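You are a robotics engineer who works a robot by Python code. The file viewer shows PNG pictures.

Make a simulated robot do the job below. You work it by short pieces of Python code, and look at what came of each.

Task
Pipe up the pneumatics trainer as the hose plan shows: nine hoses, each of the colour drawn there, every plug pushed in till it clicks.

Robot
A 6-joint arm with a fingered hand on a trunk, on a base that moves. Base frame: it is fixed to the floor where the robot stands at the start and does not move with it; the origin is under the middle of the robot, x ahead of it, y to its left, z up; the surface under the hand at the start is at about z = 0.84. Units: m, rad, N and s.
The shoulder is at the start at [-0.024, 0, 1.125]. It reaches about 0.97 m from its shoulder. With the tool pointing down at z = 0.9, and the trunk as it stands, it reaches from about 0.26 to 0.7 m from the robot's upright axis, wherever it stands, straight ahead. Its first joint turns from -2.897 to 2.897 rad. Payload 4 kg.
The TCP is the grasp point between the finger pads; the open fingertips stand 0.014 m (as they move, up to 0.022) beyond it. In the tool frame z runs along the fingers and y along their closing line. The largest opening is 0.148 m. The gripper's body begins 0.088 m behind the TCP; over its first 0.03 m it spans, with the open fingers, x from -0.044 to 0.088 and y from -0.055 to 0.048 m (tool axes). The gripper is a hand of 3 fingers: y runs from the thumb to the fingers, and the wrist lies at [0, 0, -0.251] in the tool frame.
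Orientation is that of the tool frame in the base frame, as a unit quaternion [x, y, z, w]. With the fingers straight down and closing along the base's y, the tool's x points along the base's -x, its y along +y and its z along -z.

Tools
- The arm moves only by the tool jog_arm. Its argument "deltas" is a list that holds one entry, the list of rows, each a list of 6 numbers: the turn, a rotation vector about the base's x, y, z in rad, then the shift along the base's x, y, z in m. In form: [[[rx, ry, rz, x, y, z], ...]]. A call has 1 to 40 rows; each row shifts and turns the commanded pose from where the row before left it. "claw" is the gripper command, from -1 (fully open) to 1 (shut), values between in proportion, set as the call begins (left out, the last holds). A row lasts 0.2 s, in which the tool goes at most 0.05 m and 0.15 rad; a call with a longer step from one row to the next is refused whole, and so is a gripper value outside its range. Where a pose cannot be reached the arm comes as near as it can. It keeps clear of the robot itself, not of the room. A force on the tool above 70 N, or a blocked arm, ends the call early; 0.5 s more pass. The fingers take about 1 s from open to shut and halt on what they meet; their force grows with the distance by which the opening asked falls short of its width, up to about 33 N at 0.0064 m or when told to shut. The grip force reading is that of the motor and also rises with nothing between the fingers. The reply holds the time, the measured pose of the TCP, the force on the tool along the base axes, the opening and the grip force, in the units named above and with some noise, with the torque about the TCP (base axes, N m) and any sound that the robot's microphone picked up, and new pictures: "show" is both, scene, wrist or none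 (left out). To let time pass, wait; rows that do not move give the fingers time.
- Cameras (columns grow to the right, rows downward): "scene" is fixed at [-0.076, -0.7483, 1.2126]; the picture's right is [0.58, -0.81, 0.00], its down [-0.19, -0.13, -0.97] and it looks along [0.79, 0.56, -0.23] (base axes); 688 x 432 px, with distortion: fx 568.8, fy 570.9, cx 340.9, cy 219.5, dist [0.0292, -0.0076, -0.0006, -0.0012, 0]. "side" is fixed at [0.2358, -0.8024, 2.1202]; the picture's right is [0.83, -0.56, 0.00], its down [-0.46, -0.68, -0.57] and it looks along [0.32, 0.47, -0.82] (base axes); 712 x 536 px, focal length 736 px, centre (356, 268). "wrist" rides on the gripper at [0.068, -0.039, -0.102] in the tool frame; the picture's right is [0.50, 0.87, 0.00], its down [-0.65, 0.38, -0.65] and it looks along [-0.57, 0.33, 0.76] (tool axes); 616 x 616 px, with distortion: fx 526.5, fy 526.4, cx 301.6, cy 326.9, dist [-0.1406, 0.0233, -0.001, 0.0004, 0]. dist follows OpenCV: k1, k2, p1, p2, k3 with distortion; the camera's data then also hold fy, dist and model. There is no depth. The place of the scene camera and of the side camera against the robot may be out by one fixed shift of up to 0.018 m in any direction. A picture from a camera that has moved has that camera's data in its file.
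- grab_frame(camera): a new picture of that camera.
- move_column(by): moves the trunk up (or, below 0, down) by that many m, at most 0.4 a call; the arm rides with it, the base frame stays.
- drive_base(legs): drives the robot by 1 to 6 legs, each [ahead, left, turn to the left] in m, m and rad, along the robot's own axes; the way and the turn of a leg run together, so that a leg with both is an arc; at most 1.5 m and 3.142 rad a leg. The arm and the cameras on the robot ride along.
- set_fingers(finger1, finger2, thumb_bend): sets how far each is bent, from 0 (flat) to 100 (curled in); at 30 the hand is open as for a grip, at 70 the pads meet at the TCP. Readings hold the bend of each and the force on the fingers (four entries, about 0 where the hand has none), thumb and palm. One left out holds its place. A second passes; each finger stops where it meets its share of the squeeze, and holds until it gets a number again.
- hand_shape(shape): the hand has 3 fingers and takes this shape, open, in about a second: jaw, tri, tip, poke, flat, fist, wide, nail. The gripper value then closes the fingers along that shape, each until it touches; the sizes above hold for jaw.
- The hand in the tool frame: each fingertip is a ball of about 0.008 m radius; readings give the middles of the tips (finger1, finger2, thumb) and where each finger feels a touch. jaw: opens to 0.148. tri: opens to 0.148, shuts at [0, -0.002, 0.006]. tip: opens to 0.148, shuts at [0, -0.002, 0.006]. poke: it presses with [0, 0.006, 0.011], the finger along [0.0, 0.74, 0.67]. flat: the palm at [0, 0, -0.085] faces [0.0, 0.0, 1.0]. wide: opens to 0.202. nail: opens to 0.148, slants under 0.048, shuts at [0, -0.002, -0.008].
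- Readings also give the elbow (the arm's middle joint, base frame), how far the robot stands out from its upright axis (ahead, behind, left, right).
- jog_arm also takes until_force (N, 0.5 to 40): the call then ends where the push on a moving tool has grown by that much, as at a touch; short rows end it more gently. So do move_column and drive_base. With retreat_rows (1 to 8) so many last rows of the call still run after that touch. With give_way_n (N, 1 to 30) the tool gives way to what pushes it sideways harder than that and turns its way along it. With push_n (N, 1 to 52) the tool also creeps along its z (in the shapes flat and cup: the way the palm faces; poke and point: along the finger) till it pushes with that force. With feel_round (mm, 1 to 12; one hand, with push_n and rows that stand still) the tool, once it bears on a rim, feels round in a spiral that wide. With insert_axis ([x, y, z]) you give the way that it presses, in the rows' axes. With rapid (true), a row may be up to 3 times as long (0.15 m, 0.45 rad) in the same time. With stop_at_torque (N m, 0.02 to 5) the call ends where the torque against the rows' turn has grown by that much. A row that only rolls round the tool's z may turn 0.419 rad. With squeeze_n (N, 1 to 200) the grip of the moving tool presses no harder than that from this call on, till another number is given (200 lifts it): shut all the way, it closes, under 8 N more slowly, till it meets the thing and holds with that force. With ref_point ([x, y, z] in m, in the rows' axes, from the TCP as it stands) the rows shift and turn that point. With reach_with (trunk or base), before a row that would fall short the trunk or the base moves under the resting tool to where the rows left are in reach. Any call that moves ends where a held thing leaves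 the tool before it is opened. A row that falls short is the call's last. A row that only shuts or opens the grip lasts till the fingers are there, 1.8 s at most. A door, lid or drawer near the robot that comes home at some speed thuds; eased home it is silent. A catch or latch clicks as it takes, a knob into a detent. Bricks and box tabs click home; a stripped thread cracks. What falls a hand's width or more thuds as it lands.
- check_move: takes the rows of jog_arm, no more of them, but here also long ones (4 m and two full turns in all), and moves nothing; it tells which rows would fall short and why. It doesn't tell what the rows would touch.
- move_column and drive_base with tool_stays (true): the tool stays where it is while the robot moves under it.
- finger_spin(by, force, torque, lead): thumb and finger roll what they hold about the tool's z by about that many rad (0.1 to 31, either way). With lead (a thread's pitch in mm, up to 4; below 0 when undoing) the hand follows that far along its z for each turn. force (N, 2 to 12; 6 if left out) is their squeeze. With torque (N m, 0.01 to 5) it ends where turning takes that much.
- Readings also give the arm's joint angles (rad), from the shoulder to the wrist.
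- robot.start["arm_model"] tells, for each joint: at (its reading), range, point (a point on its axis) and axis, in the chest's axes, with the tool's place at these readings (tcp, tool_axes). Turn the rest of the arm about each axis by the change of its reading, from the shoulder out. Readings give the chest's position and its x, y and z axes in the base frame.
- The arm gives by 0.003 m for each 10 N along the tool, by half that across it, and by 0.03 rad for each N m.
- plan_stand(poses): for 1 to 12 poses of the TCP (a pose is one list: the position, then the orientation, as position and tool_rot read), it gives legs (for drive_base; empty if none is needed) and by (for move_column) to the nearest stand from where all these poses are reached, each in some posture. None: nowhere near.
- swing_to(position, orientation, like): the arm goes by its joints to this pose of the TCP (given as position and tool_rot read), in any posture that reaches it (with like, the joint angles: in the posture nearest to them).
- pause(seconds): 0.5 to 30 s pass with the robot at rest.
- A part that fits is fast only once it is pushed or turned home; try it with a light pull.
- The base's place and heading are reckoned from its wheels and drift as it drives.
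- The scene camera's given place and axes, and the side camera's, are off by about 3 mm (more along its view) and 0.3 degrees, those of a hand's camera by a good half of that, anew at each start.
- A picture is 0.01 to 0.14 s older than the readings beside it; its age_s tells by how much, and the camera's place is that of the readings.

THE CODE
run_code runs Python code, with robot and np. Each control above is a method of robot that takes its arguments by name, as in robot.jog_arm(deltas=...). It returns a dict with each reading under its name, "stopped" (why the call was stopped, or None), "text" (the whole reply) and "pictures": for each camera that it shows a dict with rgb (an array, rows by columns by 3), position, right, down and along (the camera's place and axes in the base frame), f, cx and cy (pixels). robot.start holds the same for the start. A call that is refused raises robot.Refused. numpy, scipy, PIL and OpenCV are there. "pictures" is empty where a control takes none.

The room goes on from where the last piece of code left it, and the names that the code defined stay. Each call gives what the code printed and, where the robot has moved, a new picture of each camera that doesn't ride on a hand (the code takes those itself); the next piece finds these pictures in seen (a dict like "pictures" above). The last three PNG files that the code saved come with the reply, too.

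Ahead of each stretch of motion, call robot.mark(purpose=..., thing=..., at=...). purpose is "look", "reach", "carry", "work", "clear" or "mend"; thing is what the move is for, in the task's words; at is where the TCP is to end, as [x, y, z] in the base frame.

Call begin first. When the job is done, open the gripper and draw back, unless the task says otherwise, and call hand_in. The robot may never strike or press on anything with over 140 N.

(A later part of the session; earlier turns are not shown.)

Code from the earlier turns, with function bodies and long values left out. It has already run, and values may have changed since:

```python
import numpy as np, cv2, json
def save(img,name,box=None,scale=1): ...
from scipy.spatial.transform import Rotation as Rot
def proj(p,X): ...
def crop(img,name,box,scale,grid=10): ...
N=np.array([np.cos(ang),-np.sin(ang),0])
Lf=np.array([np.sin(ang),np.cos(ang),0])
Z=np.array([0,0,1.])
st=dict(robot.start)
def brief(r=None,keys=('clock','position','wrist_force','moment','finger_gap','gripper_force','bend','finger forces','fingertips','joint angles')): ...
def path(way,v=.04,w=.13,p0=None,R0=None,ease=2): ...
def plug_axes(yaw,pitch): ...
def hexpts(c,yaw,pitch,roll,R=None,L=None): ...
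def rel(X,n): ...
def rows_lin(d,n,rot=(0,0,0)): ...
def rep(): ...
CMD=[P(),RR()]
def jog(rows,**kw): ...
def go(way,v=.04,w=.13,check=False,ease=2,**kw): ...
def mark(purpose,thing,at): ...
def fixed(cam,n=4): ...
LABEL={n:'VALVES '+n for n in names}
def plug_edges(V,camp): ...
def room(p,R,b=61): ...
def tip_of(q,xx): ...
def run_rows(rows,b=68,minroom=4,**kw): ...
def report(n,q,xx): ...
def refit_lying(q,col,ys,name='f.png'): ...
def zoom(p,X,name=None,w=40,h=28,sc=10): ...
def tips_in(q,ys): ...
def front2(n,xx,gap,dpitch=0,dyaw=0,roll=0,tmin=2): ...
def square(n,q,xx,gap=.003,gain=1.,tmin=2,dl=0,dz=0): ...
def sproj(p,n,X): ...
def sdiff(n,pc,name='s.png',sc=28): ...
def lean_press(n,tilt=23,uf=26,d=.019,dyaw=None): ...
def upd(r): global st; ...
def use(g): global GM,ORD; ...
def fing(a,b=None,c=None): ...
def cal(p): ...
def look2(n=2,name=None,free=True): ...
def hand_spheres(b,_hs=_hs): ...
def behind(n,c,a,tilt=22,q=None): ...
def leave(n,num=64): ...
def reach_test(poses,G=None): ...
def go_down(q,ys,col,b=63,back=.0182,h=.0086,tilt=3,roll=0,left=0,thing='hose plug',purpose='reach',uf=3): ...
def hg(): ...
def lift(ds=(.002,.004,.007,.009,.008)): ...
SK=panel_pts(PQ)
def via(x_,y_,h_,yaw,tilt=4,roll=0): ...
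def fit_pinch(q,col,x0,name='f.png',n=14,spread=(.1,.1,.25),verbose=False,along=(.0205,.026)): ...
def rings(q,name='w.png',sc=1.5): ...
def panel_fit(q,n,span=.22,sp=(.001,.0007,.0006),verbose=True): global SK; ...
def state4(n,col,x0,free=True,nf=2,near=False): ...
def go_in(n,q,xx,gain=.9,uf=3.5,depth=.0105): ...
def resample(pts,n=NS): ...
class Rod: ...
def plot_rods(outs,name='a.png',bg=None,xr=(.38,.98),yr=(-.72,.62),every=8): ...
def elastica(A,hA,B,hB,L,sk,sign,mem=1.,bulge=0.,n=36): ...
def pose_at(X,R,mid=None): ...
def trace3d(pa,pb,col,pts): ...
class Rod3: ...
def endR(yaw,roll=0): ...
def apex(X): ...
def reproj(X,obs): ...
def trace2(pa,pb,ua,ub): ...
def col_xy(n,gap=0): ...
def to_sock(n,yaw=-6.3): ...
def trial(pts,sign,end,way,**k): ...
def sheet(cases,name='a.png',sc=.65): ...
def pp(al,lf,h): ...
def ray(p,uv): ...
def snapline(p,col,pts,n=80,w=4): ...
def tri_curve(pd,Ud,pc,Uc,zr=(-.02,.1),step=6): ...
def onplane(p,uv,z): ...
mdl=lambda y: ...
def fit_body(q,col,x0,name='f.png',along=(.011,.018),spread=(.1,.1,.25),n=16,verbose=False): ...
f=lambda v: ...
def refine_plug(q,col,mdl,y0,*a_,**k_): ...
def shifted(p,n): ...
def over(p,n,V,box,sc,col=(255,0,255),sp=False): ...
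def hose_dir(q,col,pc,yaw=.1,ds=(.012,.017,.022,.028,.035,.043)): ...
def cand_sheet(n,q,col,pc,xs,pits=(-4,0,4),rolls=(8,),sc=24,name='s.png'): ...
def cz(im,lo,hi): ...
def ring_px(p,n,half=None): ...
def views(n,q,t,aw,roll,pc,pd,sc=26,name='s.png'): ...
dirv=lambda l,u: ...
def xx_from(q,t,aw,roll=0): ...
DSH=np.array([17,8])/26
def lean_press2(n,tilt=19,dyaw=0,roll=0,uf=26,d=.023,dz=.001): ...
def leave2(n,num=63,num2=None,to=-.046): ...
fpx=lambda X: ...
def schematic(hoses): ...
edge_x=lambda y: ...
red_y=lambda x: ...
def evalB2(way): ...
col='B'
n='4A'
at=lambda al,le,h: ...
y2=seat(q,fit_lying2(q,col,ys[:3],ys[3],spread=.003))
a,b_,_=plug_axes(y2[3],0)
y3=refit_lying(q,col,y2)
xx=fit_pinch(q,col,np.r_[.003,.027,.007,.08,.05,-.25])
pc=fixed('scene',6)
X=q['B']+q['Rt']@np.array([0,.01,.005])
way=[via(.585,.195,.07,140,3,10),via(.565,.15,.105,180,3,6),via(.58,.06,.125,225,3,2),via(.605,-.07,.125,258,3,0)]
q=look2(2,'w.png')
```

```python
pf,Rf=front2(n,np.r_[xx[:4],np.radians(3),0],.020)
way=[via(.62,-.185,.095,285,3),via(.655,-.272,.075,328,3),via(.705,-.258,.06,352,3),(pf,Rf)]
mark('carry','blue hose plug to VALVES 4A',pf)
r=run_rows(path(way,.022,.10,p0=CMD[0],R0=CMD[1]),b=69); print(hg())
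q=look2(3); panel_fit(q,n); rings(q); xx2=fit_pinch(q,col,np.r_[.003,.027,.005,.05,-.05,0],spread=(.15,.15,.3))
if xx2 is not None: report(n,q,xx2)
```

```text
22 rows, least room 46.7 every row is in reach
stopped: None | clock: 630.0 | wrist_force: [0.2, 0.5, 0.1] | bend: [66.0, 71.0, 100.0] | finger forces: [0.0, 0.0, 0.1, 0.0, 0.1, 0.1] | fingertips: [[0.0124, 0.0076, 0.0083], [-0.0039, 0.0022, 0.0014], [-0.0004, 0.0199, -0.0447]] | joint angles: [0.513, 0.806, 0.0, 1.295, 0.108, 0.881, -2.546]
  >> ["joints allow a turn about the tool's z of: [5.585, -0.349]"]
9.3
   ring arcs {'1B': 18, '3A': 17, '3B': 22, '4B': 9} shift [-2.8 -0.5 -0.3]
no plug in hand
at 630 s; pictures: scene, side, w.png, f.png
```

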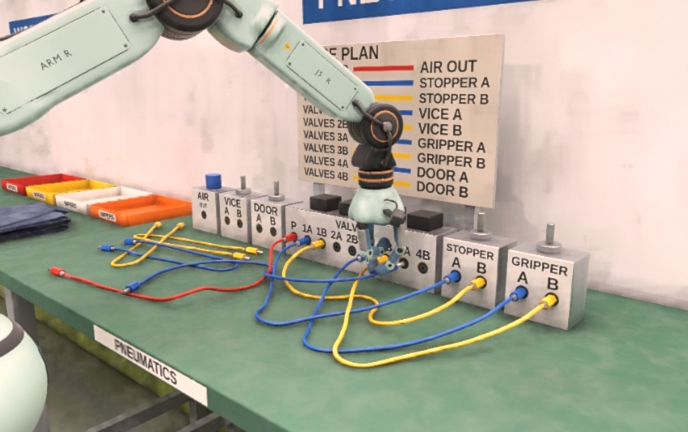

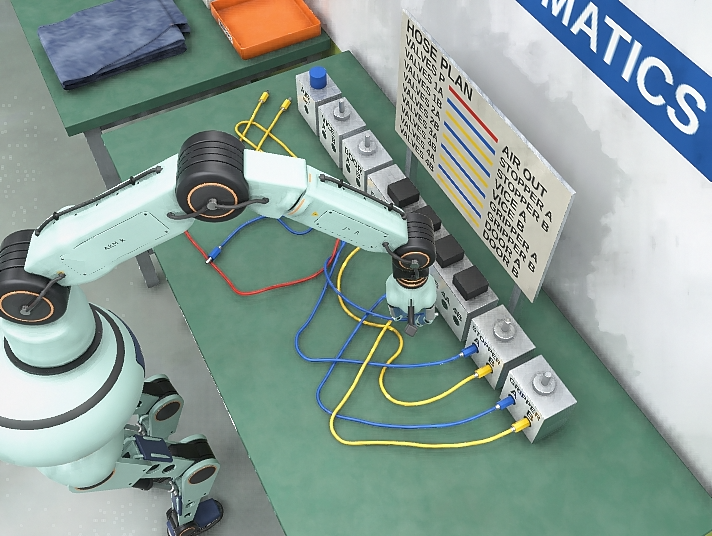

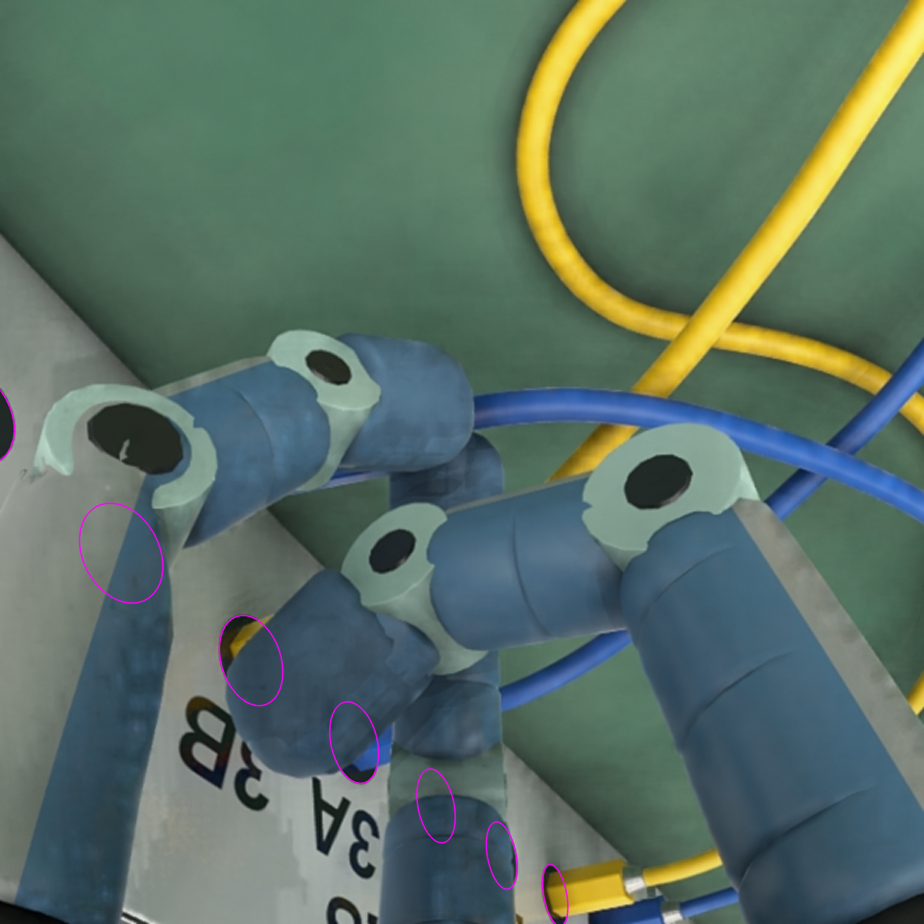

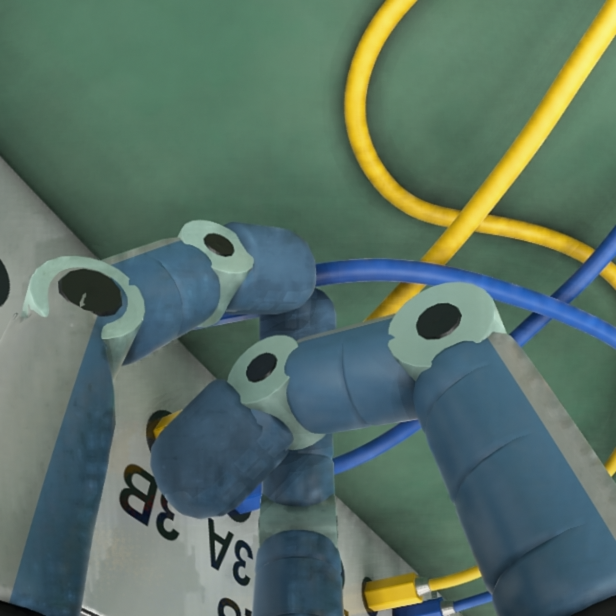

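```python
pc=fixed('scene',10); pd=fixed('side',10)
def views(n,q,t,aw,roll,pc,pd,sc=20,name='s.png',bx=(-22,-10,12,14)):
    V=hexpts(t-aw*.03,np.arctan2(aw[1],aw[0]),np.arcsin(aw[2]),roll); ims=[]
    for p_,sp in ((pc,True),(pd,False)):
        pj=(lambda X: sproj(p_,n,X)) if sp else (lambda X: proj(p_,X)+DSH)
        u=pj(SK[n])[0].astype(int); box=np.array((u[0]+bx[0],u[1]+bx[1],u[0]+bx[2],u[1]+bx[3])); im0=crop(p_['rgb'],None,box,sc,0); im=im0.copy(); f=lambda v: tuple(np.round((v-box[:2]+.5)*sc-.5).astype(int))
        uv=pj(V)
        for i,j,s in plug_edges(V,p_['position']): cv2.line(im,f(uv[i]),f(uv[j]),(255,0,255),1,cv2.LINE_AA)
        e=pj([t-aw*.016,t-aw*.003]); cv2.line(im,f(e[0]),f(e[1]),(0,255,255),1); cv2.circle(im,f(e[1]),int(.003*p_['f']/((t-p_['position'])@p_['along'])*sc),(0,255,255),1)
        th=np.linspace(0,2*np.pi,60); U=pj(SK[n]+.011*(np.outer(np.cos(th),Lf)+np.outer(np.sin(th),Z))); cv2.polylines(im,[np.array([f(v) for v in U],np.int32)],True,(0,255,0),1)
        d=pj([t,t+Z*.001,t+Lf*.001,t+N*.001]); print('   px per mm: Z',((d[1]-d[0])*sc).round(1),'L',((d[2]-d[0])*sc).round(1),'N',((d[3]-d[0])*sc).round(1),'tip ball at',f(e[1])); ims.append(np.hstack([im0,im]))
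    save(np.vstack(ims),name)
    u=proj(q,V.mean(0))[0].astype(int); save(over(q,n,V,np.array((u[0]-70,u[1]-45,u[0]+70,u[1]+45)),5),'f.png'); return V
hose_dir(q,col,pc,-.4,ds=(.012,.016,.02,.025,.03))
M=q['T']+q['Rt']@np.array(st['fingertips'])[:2].mean(0); print(rel(M,n)*1e3)
aw=dirv(-15,3); t=M-Z*.001+aw*.054; print(rel(t,n)*1e3); V=views(n,q,t,aw,0.1,pc,pd)
```

```text
hose [[-11.8, 2.9, -4.1], [-15.0, 5.7, -6.1], [-18.4, 7.9, -6.9], [-22.7, 10.6, -7.4], [-26.7, 14.0, -8.3]] -> at pinch left,up mm -5.3 3.5 dir [-35.3  40.1]
[-74.3135   3.393    3.4528]
[-22.225 -10.564   5.279]
   px per mm: Z [  0.2 -10.5] L [-9.  -2.2] N [ 6.4 -2.5] tip ball at (np.int64(385), np.int64(258))
   px per mm: Z [ 0.9 -5.4] L [-5.4 -7.7] N [ 8.8 -4.1] tip ball at (np.int64(299), np.int64(371))
at 630 s; pictures: s.png, f.png
```

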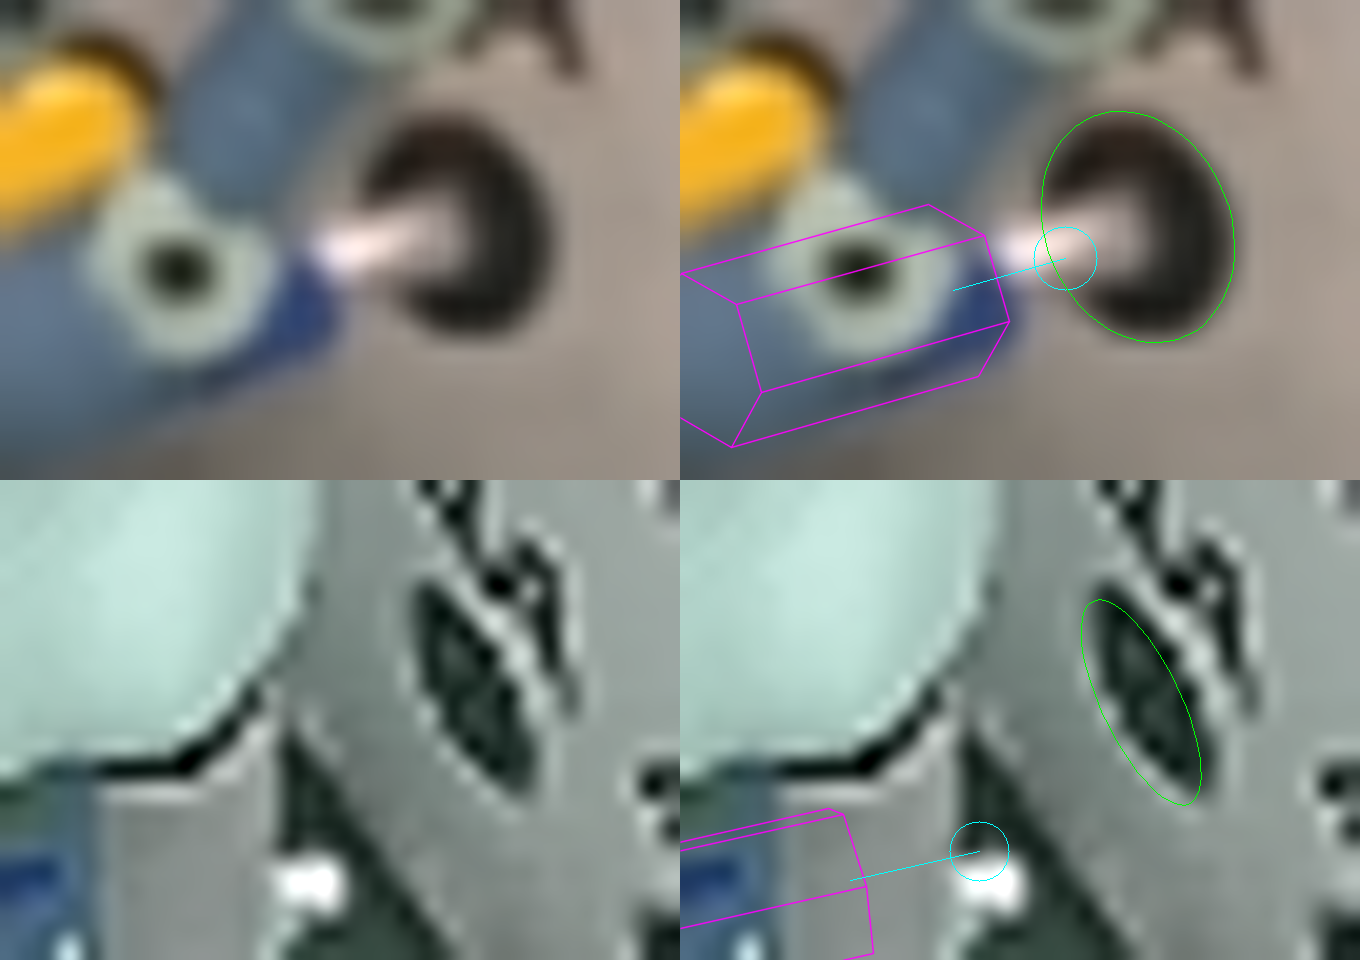

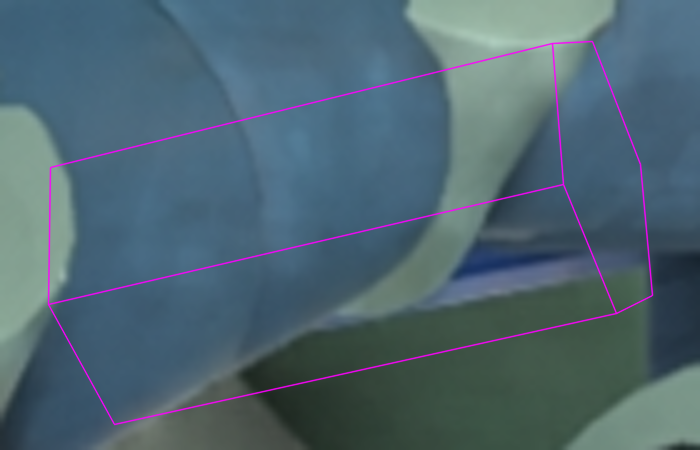

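```python
import inspect
t=SK[n]+N*(-.023)+Lf*(-.015)+Z*.0055; aw=dirv(-20,3.5)
V=views(n,q,t,aw,0,pc,pd)
```

```text
   px per mm: Z [  0.2 -10.6] L [-9.  -2.2] N [ 6.4 -2.6] tip ball at (np.int64(418), np.int64(267))
   px per mm: Z [ 0.9 -5.4] L [-5.4 -7.8] N [ 8.8 -4.1] tip ball at (np.int64(316), np.int64(406))
at 630 s; pictures: s.png, f.png
```

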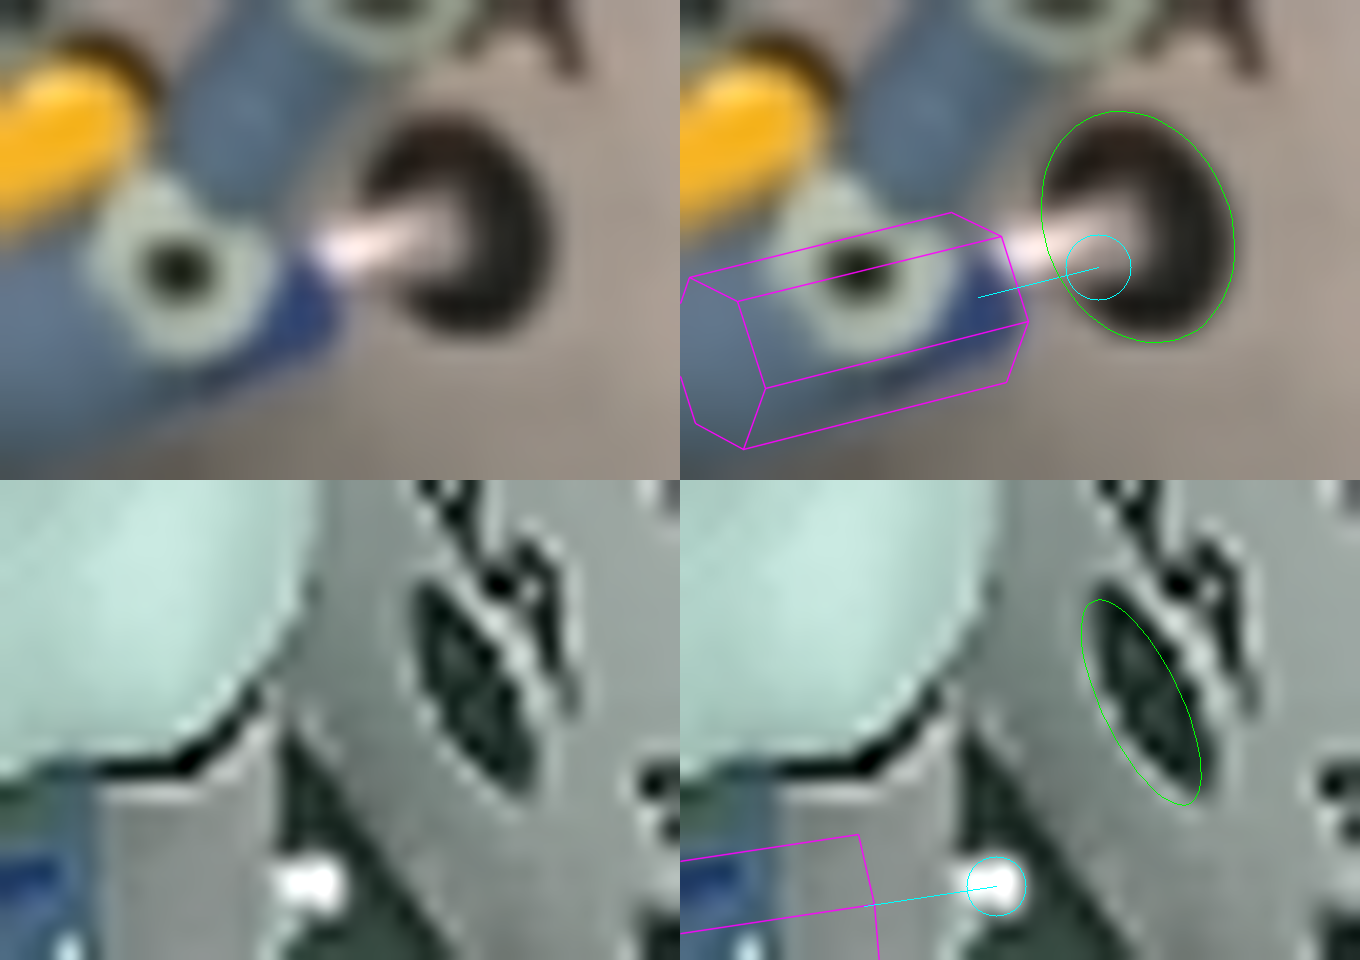

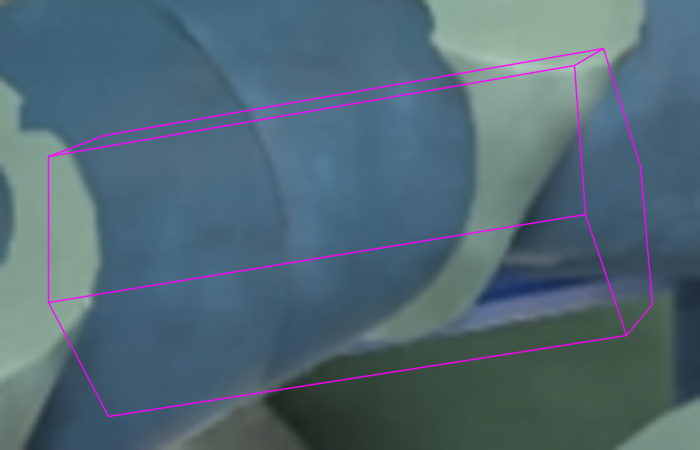

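```python
t=SK[n]+N*(-.0245)+Lf*(-.017)+Z*.008; aw=dirv(-21,5)
xx=xx_from(q,t,aw)
p1,R1=square(n,q,xx,gap=.006,gain=.85)
print(p1-CMD[0], Rot.from_matrix(R1@CMD[1].T).as_rotvec()*57.3, room(p1,R1,69))
go([(p1,R1)],.008,.06,check=True)
print(st['joint angles'])
```

```text
[ 0.0162 -0.0024 -0.007 ] [ 0.2643  0.9687 17.8509] (np.float64(25.8), 19)
8 rows every row is in reach
fingertips at the last pose, as now bent (base frame): [[0.782, -0.25, 0.932], [0.768, -0.239, 0.879], [0.766, -0.255, 0.886]]
[0.513, 0.806, 0.0, 1.295, 0.108, 0.881, -2.546]
at 630 s; pictures: scene, side
```

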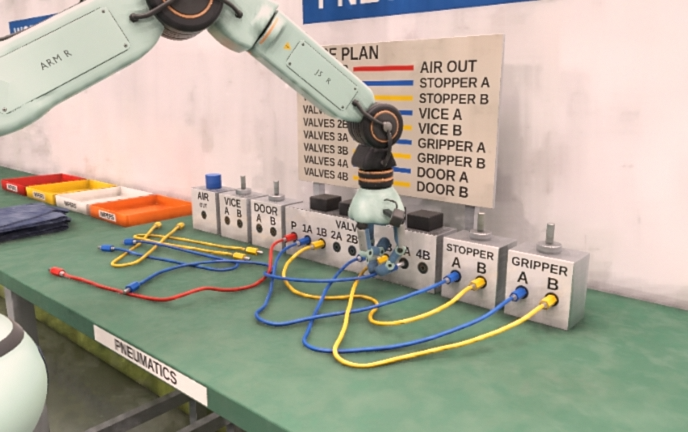

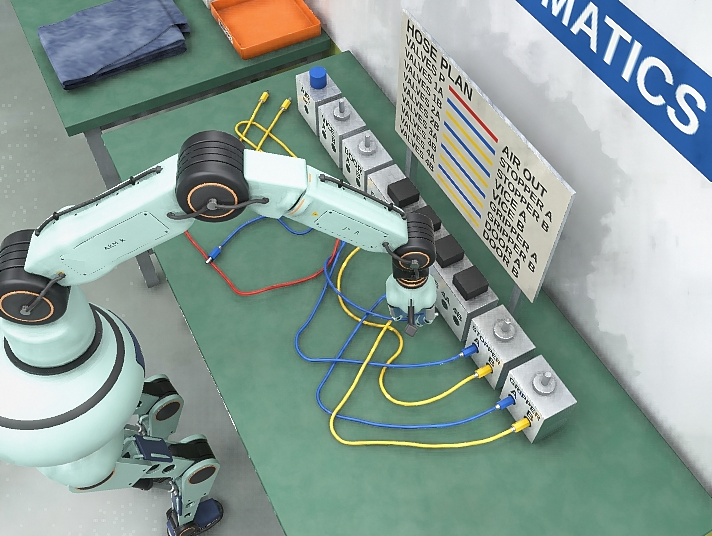

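```python
mark('carry','blue plug to '+LABEL[n],p1)
r=go([(p1,R1)],.008,.06); brief(keys=('clock','wrist_force','bend','finger forces','fingertips','joint angles')); rep()
q=look2(2,'w.png'); panel_fit(q,n); rings(q); pc=fixed('scene'); pd=fixed('side')
t,aw=tip_of(q,xx); print(rel(t,n)*1e3, np.degrees([np.arctan2(aw@Lf,aw@N),np.arcsin(aw[2])]))
V=views(n,q,t,aw,0,pc,pd)
```

```text
stopped: None | clock: 632.1 | wrist_force: [0.0, 0.4, 0.1] | bend: [66.0, 71.0, 100.0] | finger forces: [0.0, 0.0, 0.1, 0.0, 0.1, 0.1] | fingertips: [[0.012, 0.0073, 0.0077], [-0.0035, 0.0026, 0.0024], [-0.0004, 0.0199, -0.0447]] | joint angles: [0.508, 0.874, 0.0, 1.175, 0.11, 0.958, -2.852]
  >> ["joints allow a turn about the tool's z of: [5.76, -0.175]"]
   tips rel [-60.4   4.7  -2.3] thumb [-46.1   4.   47.8] F(N,L,Z) [-0.   0.4  0.1]
   ring arcs {'3B': 31, '4A': 1, '4B': 17} shift [-3.3 -0.5  0.2]
[-5.8561 -0.1093  0.2877] [-2.8307  4.1114]
   px per mm: Z [  0.2 -10.3] L [-8.8 -2.2] N [ 6.3 -2.5] tip ball at (np.int64(401), np.int64(248))
   px per mm: Z [ 1.  -5.4] L [-5.3 -7.6] N [ 8.7 -4. ] tip ball at (np.int64(380), np.int64(256))
at 645 s; pictures: scene, side, w.png, s.png, f.png
```

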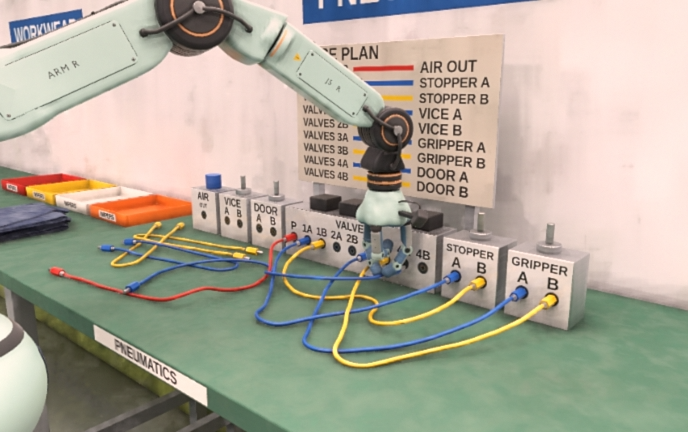

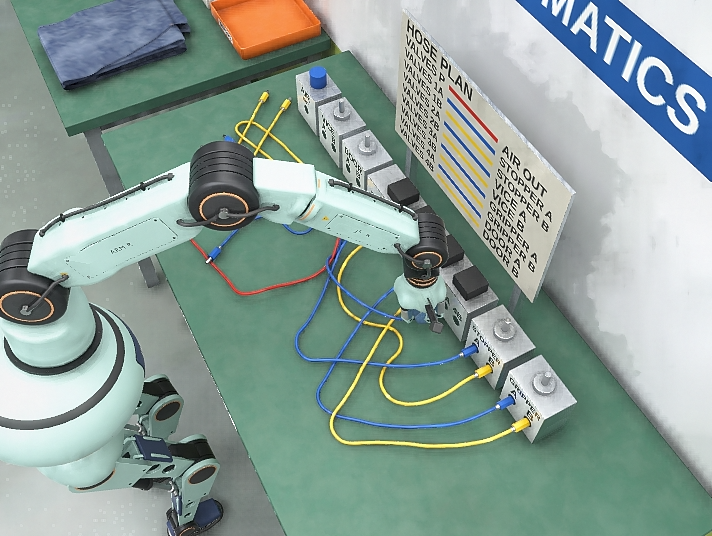

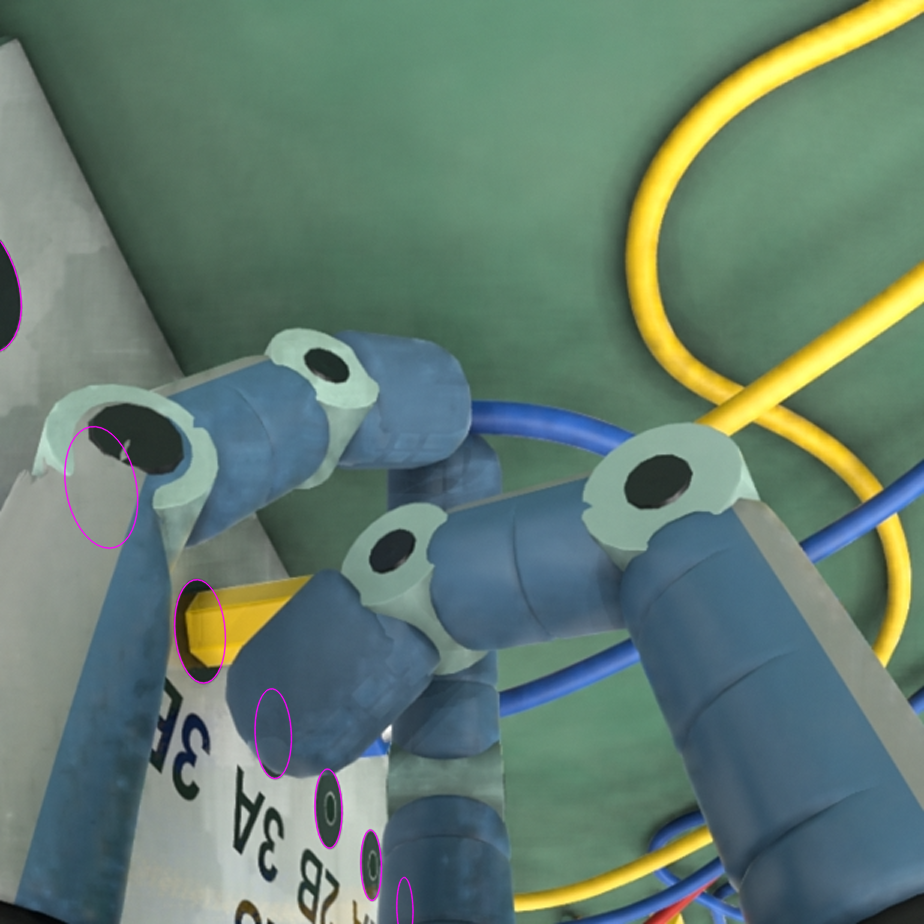

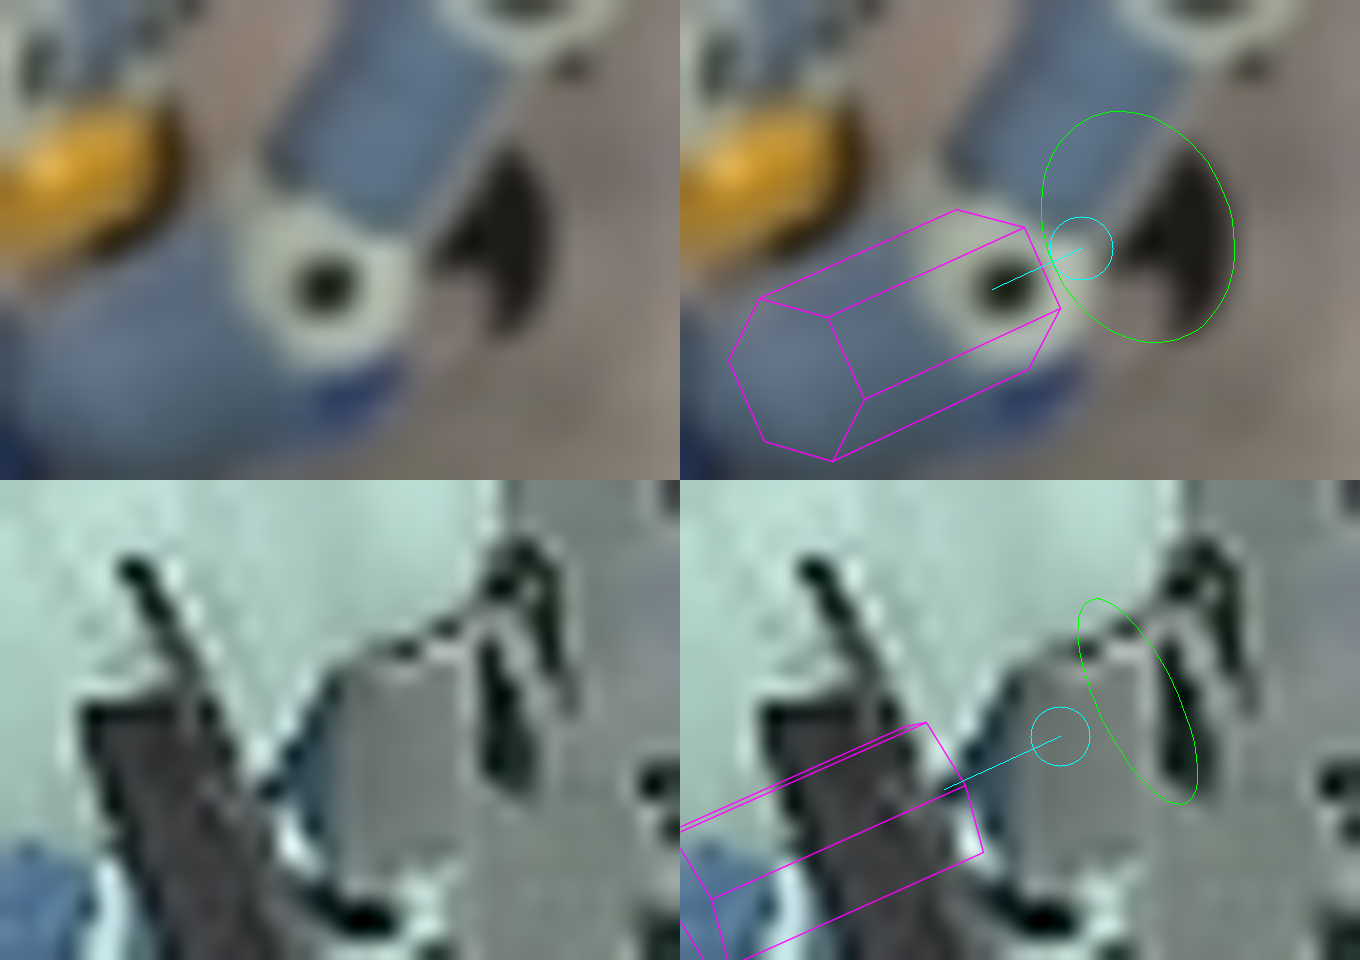

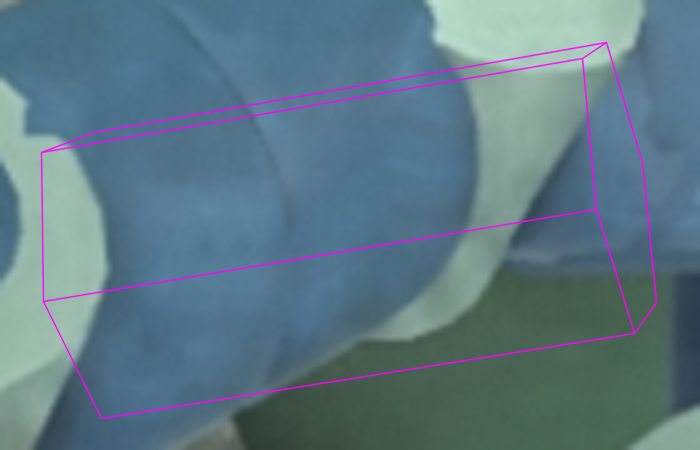

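```python
pc=fixed('scene',10)
try: pts=hose_dir(q,col,pc,yaw=-.1)
except Exception as e: print(e)
t=SK[n]+N*(-.0065)+Lf*(-.006)+Z*(-.003); mid=q['T']+q['Rt']@np.array(q['st']['fingertips'])[:2].mean(0); print(rel(mid,n)*1e3)
aw=dirv(-10,1)
V=views(n,q,t,aw,0,pc,pd)
```

```text
   hose [[-12.0, 0.9, -3.5], [-16.9, 2.3, -3.4], [-21.6, 4.9, -4.1], [-27.4, 7.8, -3.7], [-35.1, 1.2, 5.9], [-37.4, 57.7, -20.2]] -> at pinch left,up mm 43.7 -20.3 dir [ 77.9 -59.6]
[-59.5549   3.7555  -3.6228]
   px per mm: Z [  0.2 -10.4] L [-8.9 -2.2] N [ 6.3 -2.5] tip ball at (np.int64(445), np.int64(294))
   px per mm: Z [ 1.  -5.4] L [-5.4 -7.6] N [ 8.7 -4. ] tip ball at (np.int64(402), np.int64(318))
at 655 s; pictures: s.png, f.png
```

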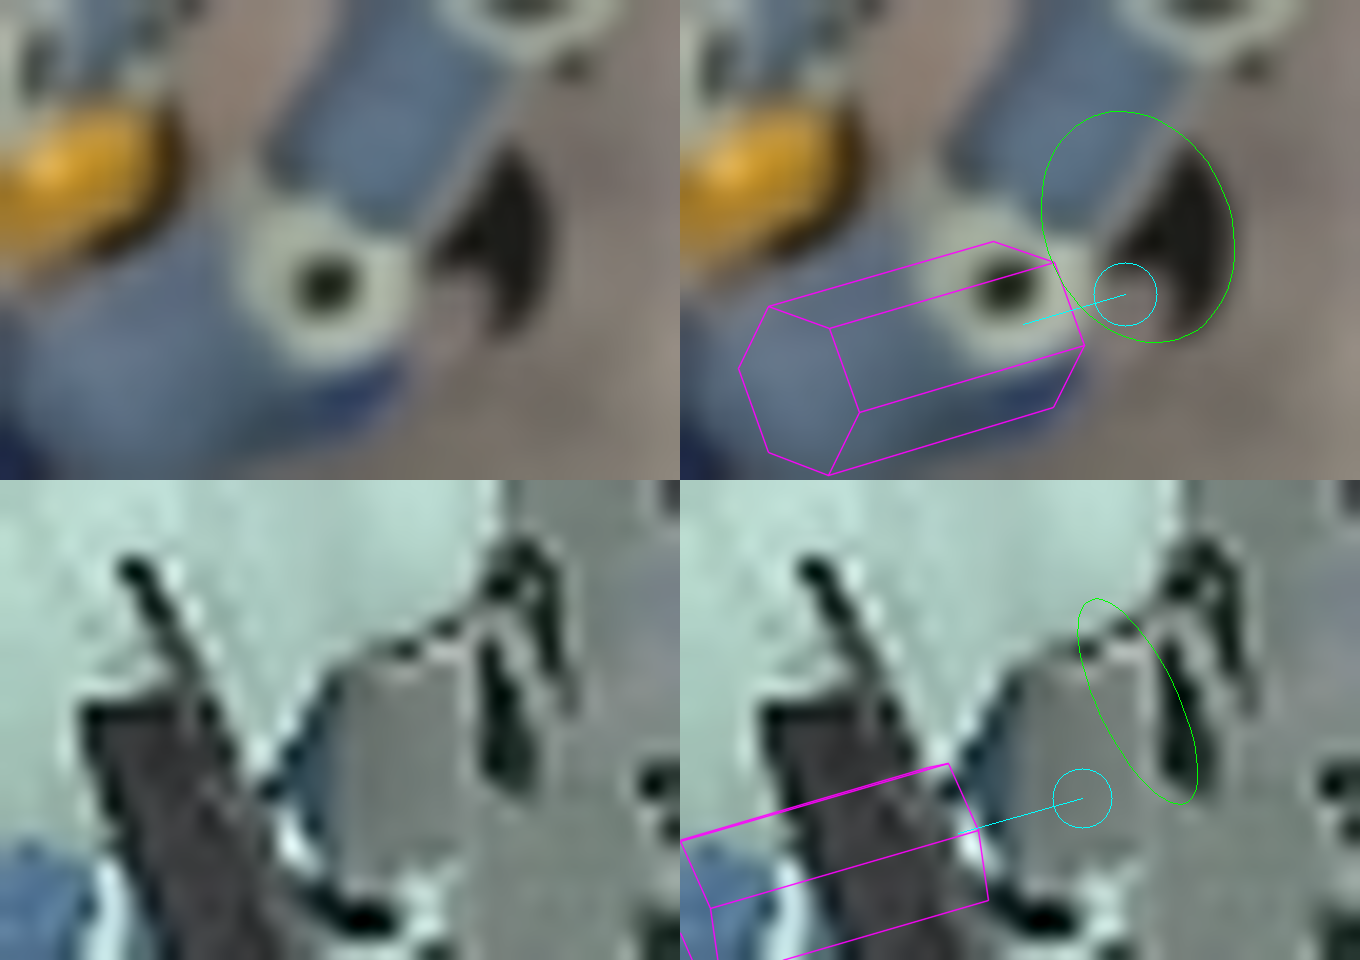

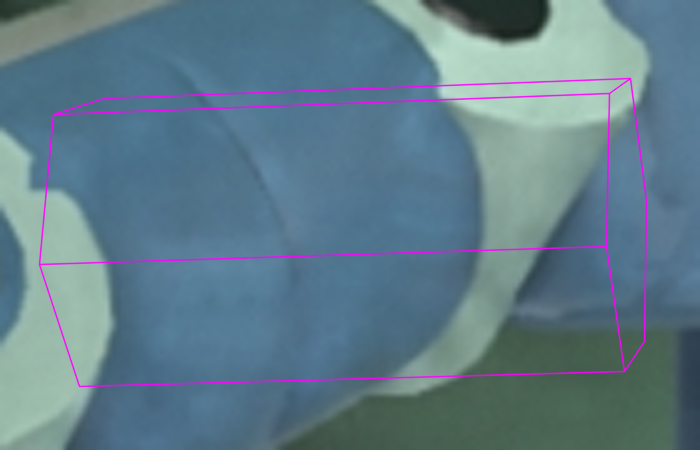

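```python
t=SK[n]+N*(-.0065)+Lf*(-.0075)+Z*(-.003); aw=dirv(-11.5,4); xx=xx_from(q,t,aw)
p1,R1=square(n,q,xx,gap=.004,gain=.3,tmin=1.5)
print(p1-CMD[0], Rot.from_matrix(R1@CMD[1].T).as_rotvec()*57.3, room(p1,R1,69))
mark('carry','blue plug to '+LABEL[n],p1)
r=go([(p1,R1)],.005,.04,until_force=3); brief(keys=('clock','wrist_force','bend','finger forces','fingertips','joint angles')); rep()
q=look2(2,'w.png'); panel_fit(q,n); pc=fixed('scene',8); pd=fixed('side')
t,aw=tip_of(q,xx); print(rel(t,n)*1e3, np.degrees([np.arctan2(aw@Lf,aw@N),np.arcsin(aw[2])]))
V=views(n,q,t,aw,0,pc,pd)
```

```text
[0.0027 0.0038 0.0034] [0.0499 0.3522 3.4502] (np.float64(21.6), 19)
stopped: None | clock: 656.4 | wrist_force: [-0.8, -0.4, -0.7] | bend: [66.0, 71.0, 100.0] | finger forces: [0.0, 0.1, 0.0, 0.0, 0.3, 0.0] | fingertips: [[0.012, 0.0073, 0.0077], [-0.0035, 0.0026, 0.0024], [-0.0004, 0.0199, -0.0447]] | joint angles: [0.499, 0.878, 0.0, 1.155, 0.106, 0.984, -2.904]
  >> ["joints allow a turn about the tool's z of: [5.76, 0.0]"]
   tips rel [-55.9   9.3   0.6] thumb [-41.3   9.4  50.6] F(N,L,Z) [-0.8 -0.5 -0.7]
   ring arcs {'3B': 21, '4A': 13, '4B': 22} shift [-2.9 -0.8  0.1]
[-3.8843  0.6228 -0.3615] [-7.7891  3.3376]
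   px per mm: Z [  0.2 -10.3] L [-8.8 -2.2] N [ 6.3 -2.5] tip ball at (np.int64(405), np.int64(247))
   px per mm: Z [ 1.  -5.4] L [-5.3 -7.6] N [ 8.6 -4. ] tip ball at (np.int64(397), np.int64(245))
at 657 s; pictures: scene, side, w.png, s.png, f.png
```

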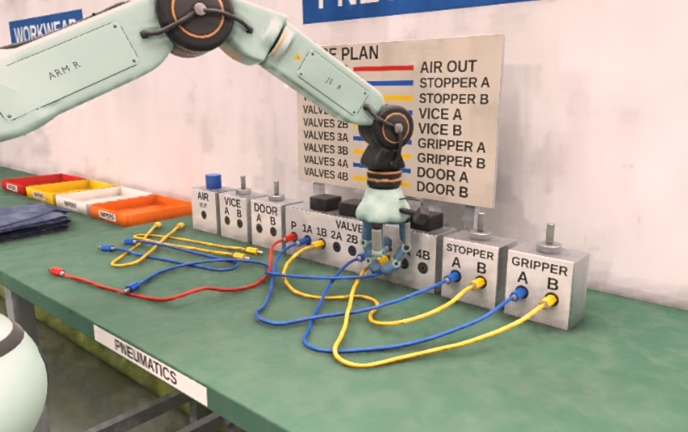

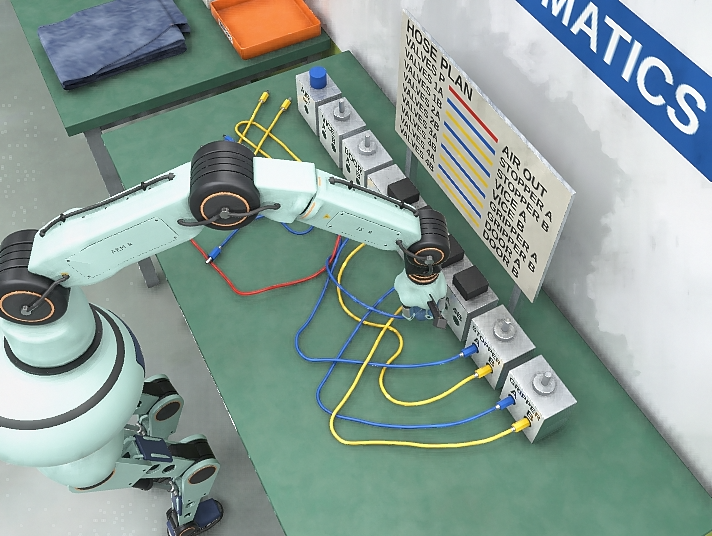

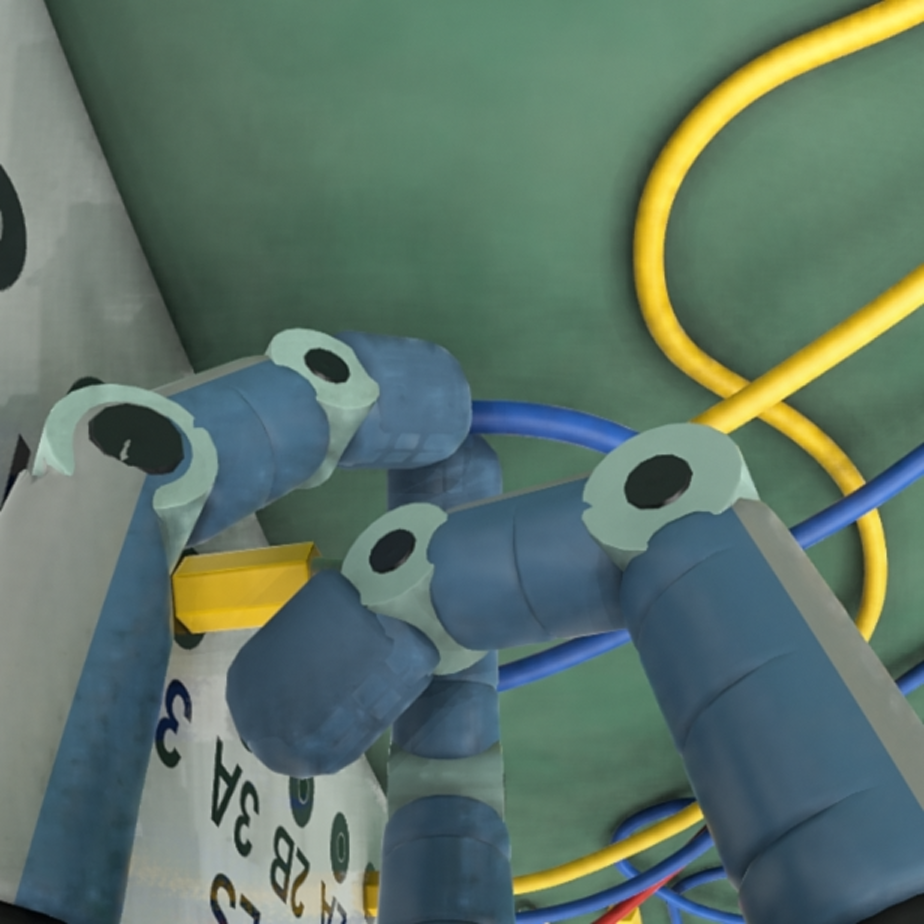

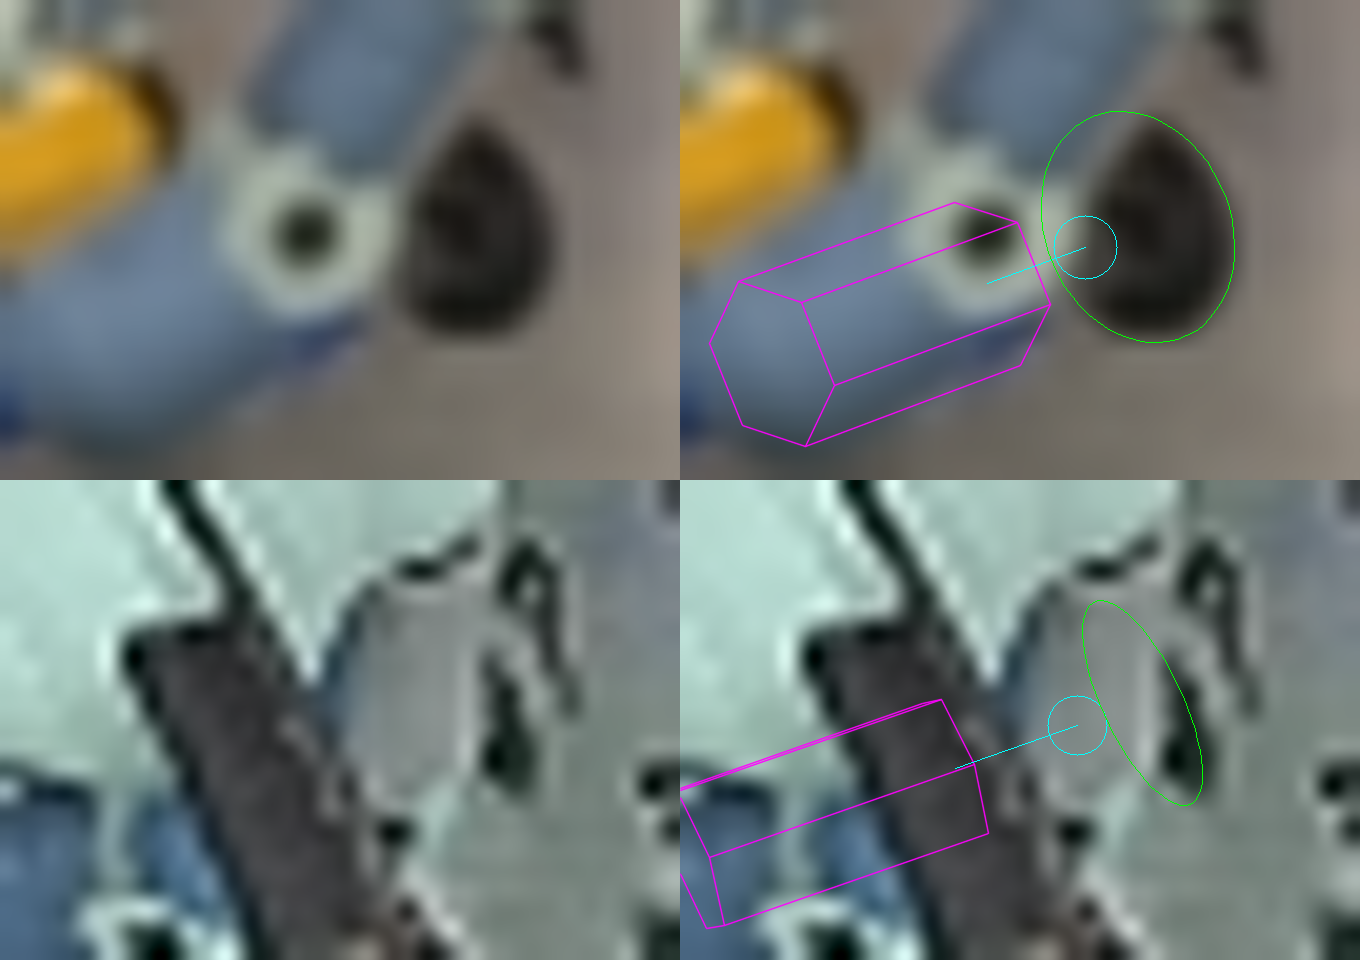

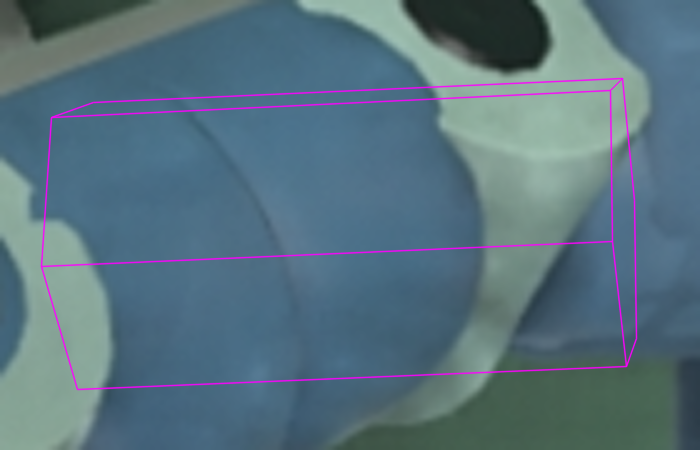

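```python
t=SK[n]+N*(-.004)+Lf*(.0012)+Z*(-.0003); aw=dirv(-8,3.3); xx=xx_from(q,t,aw)
dep=go_in(n,q,xx)
q=look2(2,'w.png',free=False); pc=fixed('scene',8); pd=fixed('side')
t,aw=tip_of(q,xx); print(rel(t,n)*1e3); V=views(n,q,t,aw,0,pc,pd)
```

```text
stopped: stopped in row 6: the held thing left the tool; the commanded pose is now the measured one | clock: 658.1 | wrist_force: [-0.2, -0.5, 0.2] | bend: [68.0, 72.0, 100.0] | finger forces: [0.1, 0.0, 0.1, 0.0, 0.0, 0.1] | fingertips: [[0.0093, 0.0048, 0.0075], [-0.0029, 0.0012, 0.0002], [-0.0004, 0.0199, -0.0447]]
  >> ["joints allow a turn about the tool's z of: [5.76, 0.0]", 'stopped in row 6: the held thing left the tool; the commanded pose is now the measured one']
   tips rel [-49.6   7.    1.8] thumb [-33.5   8.8  50.7] F(N,L,Z) [-0.1 -0.5  0.2]
   depth by travel 2.7
[4.4318 0.595  0.1769]
   px per mm: Z [  0.2 -10.3] L [-8.8 -2.1] N [ 6.2 -2.5] tip ball at (np.int64(457), np.int64(221))
   px per mm: Z [ 1.  -5.4] L [-5.4 -7.6] N [ 8.6 -4. ] tip ball at (np.int64(469), np.int64(209))
at 658 s; pictures: scene, side, w.png, s.png, f.png
```

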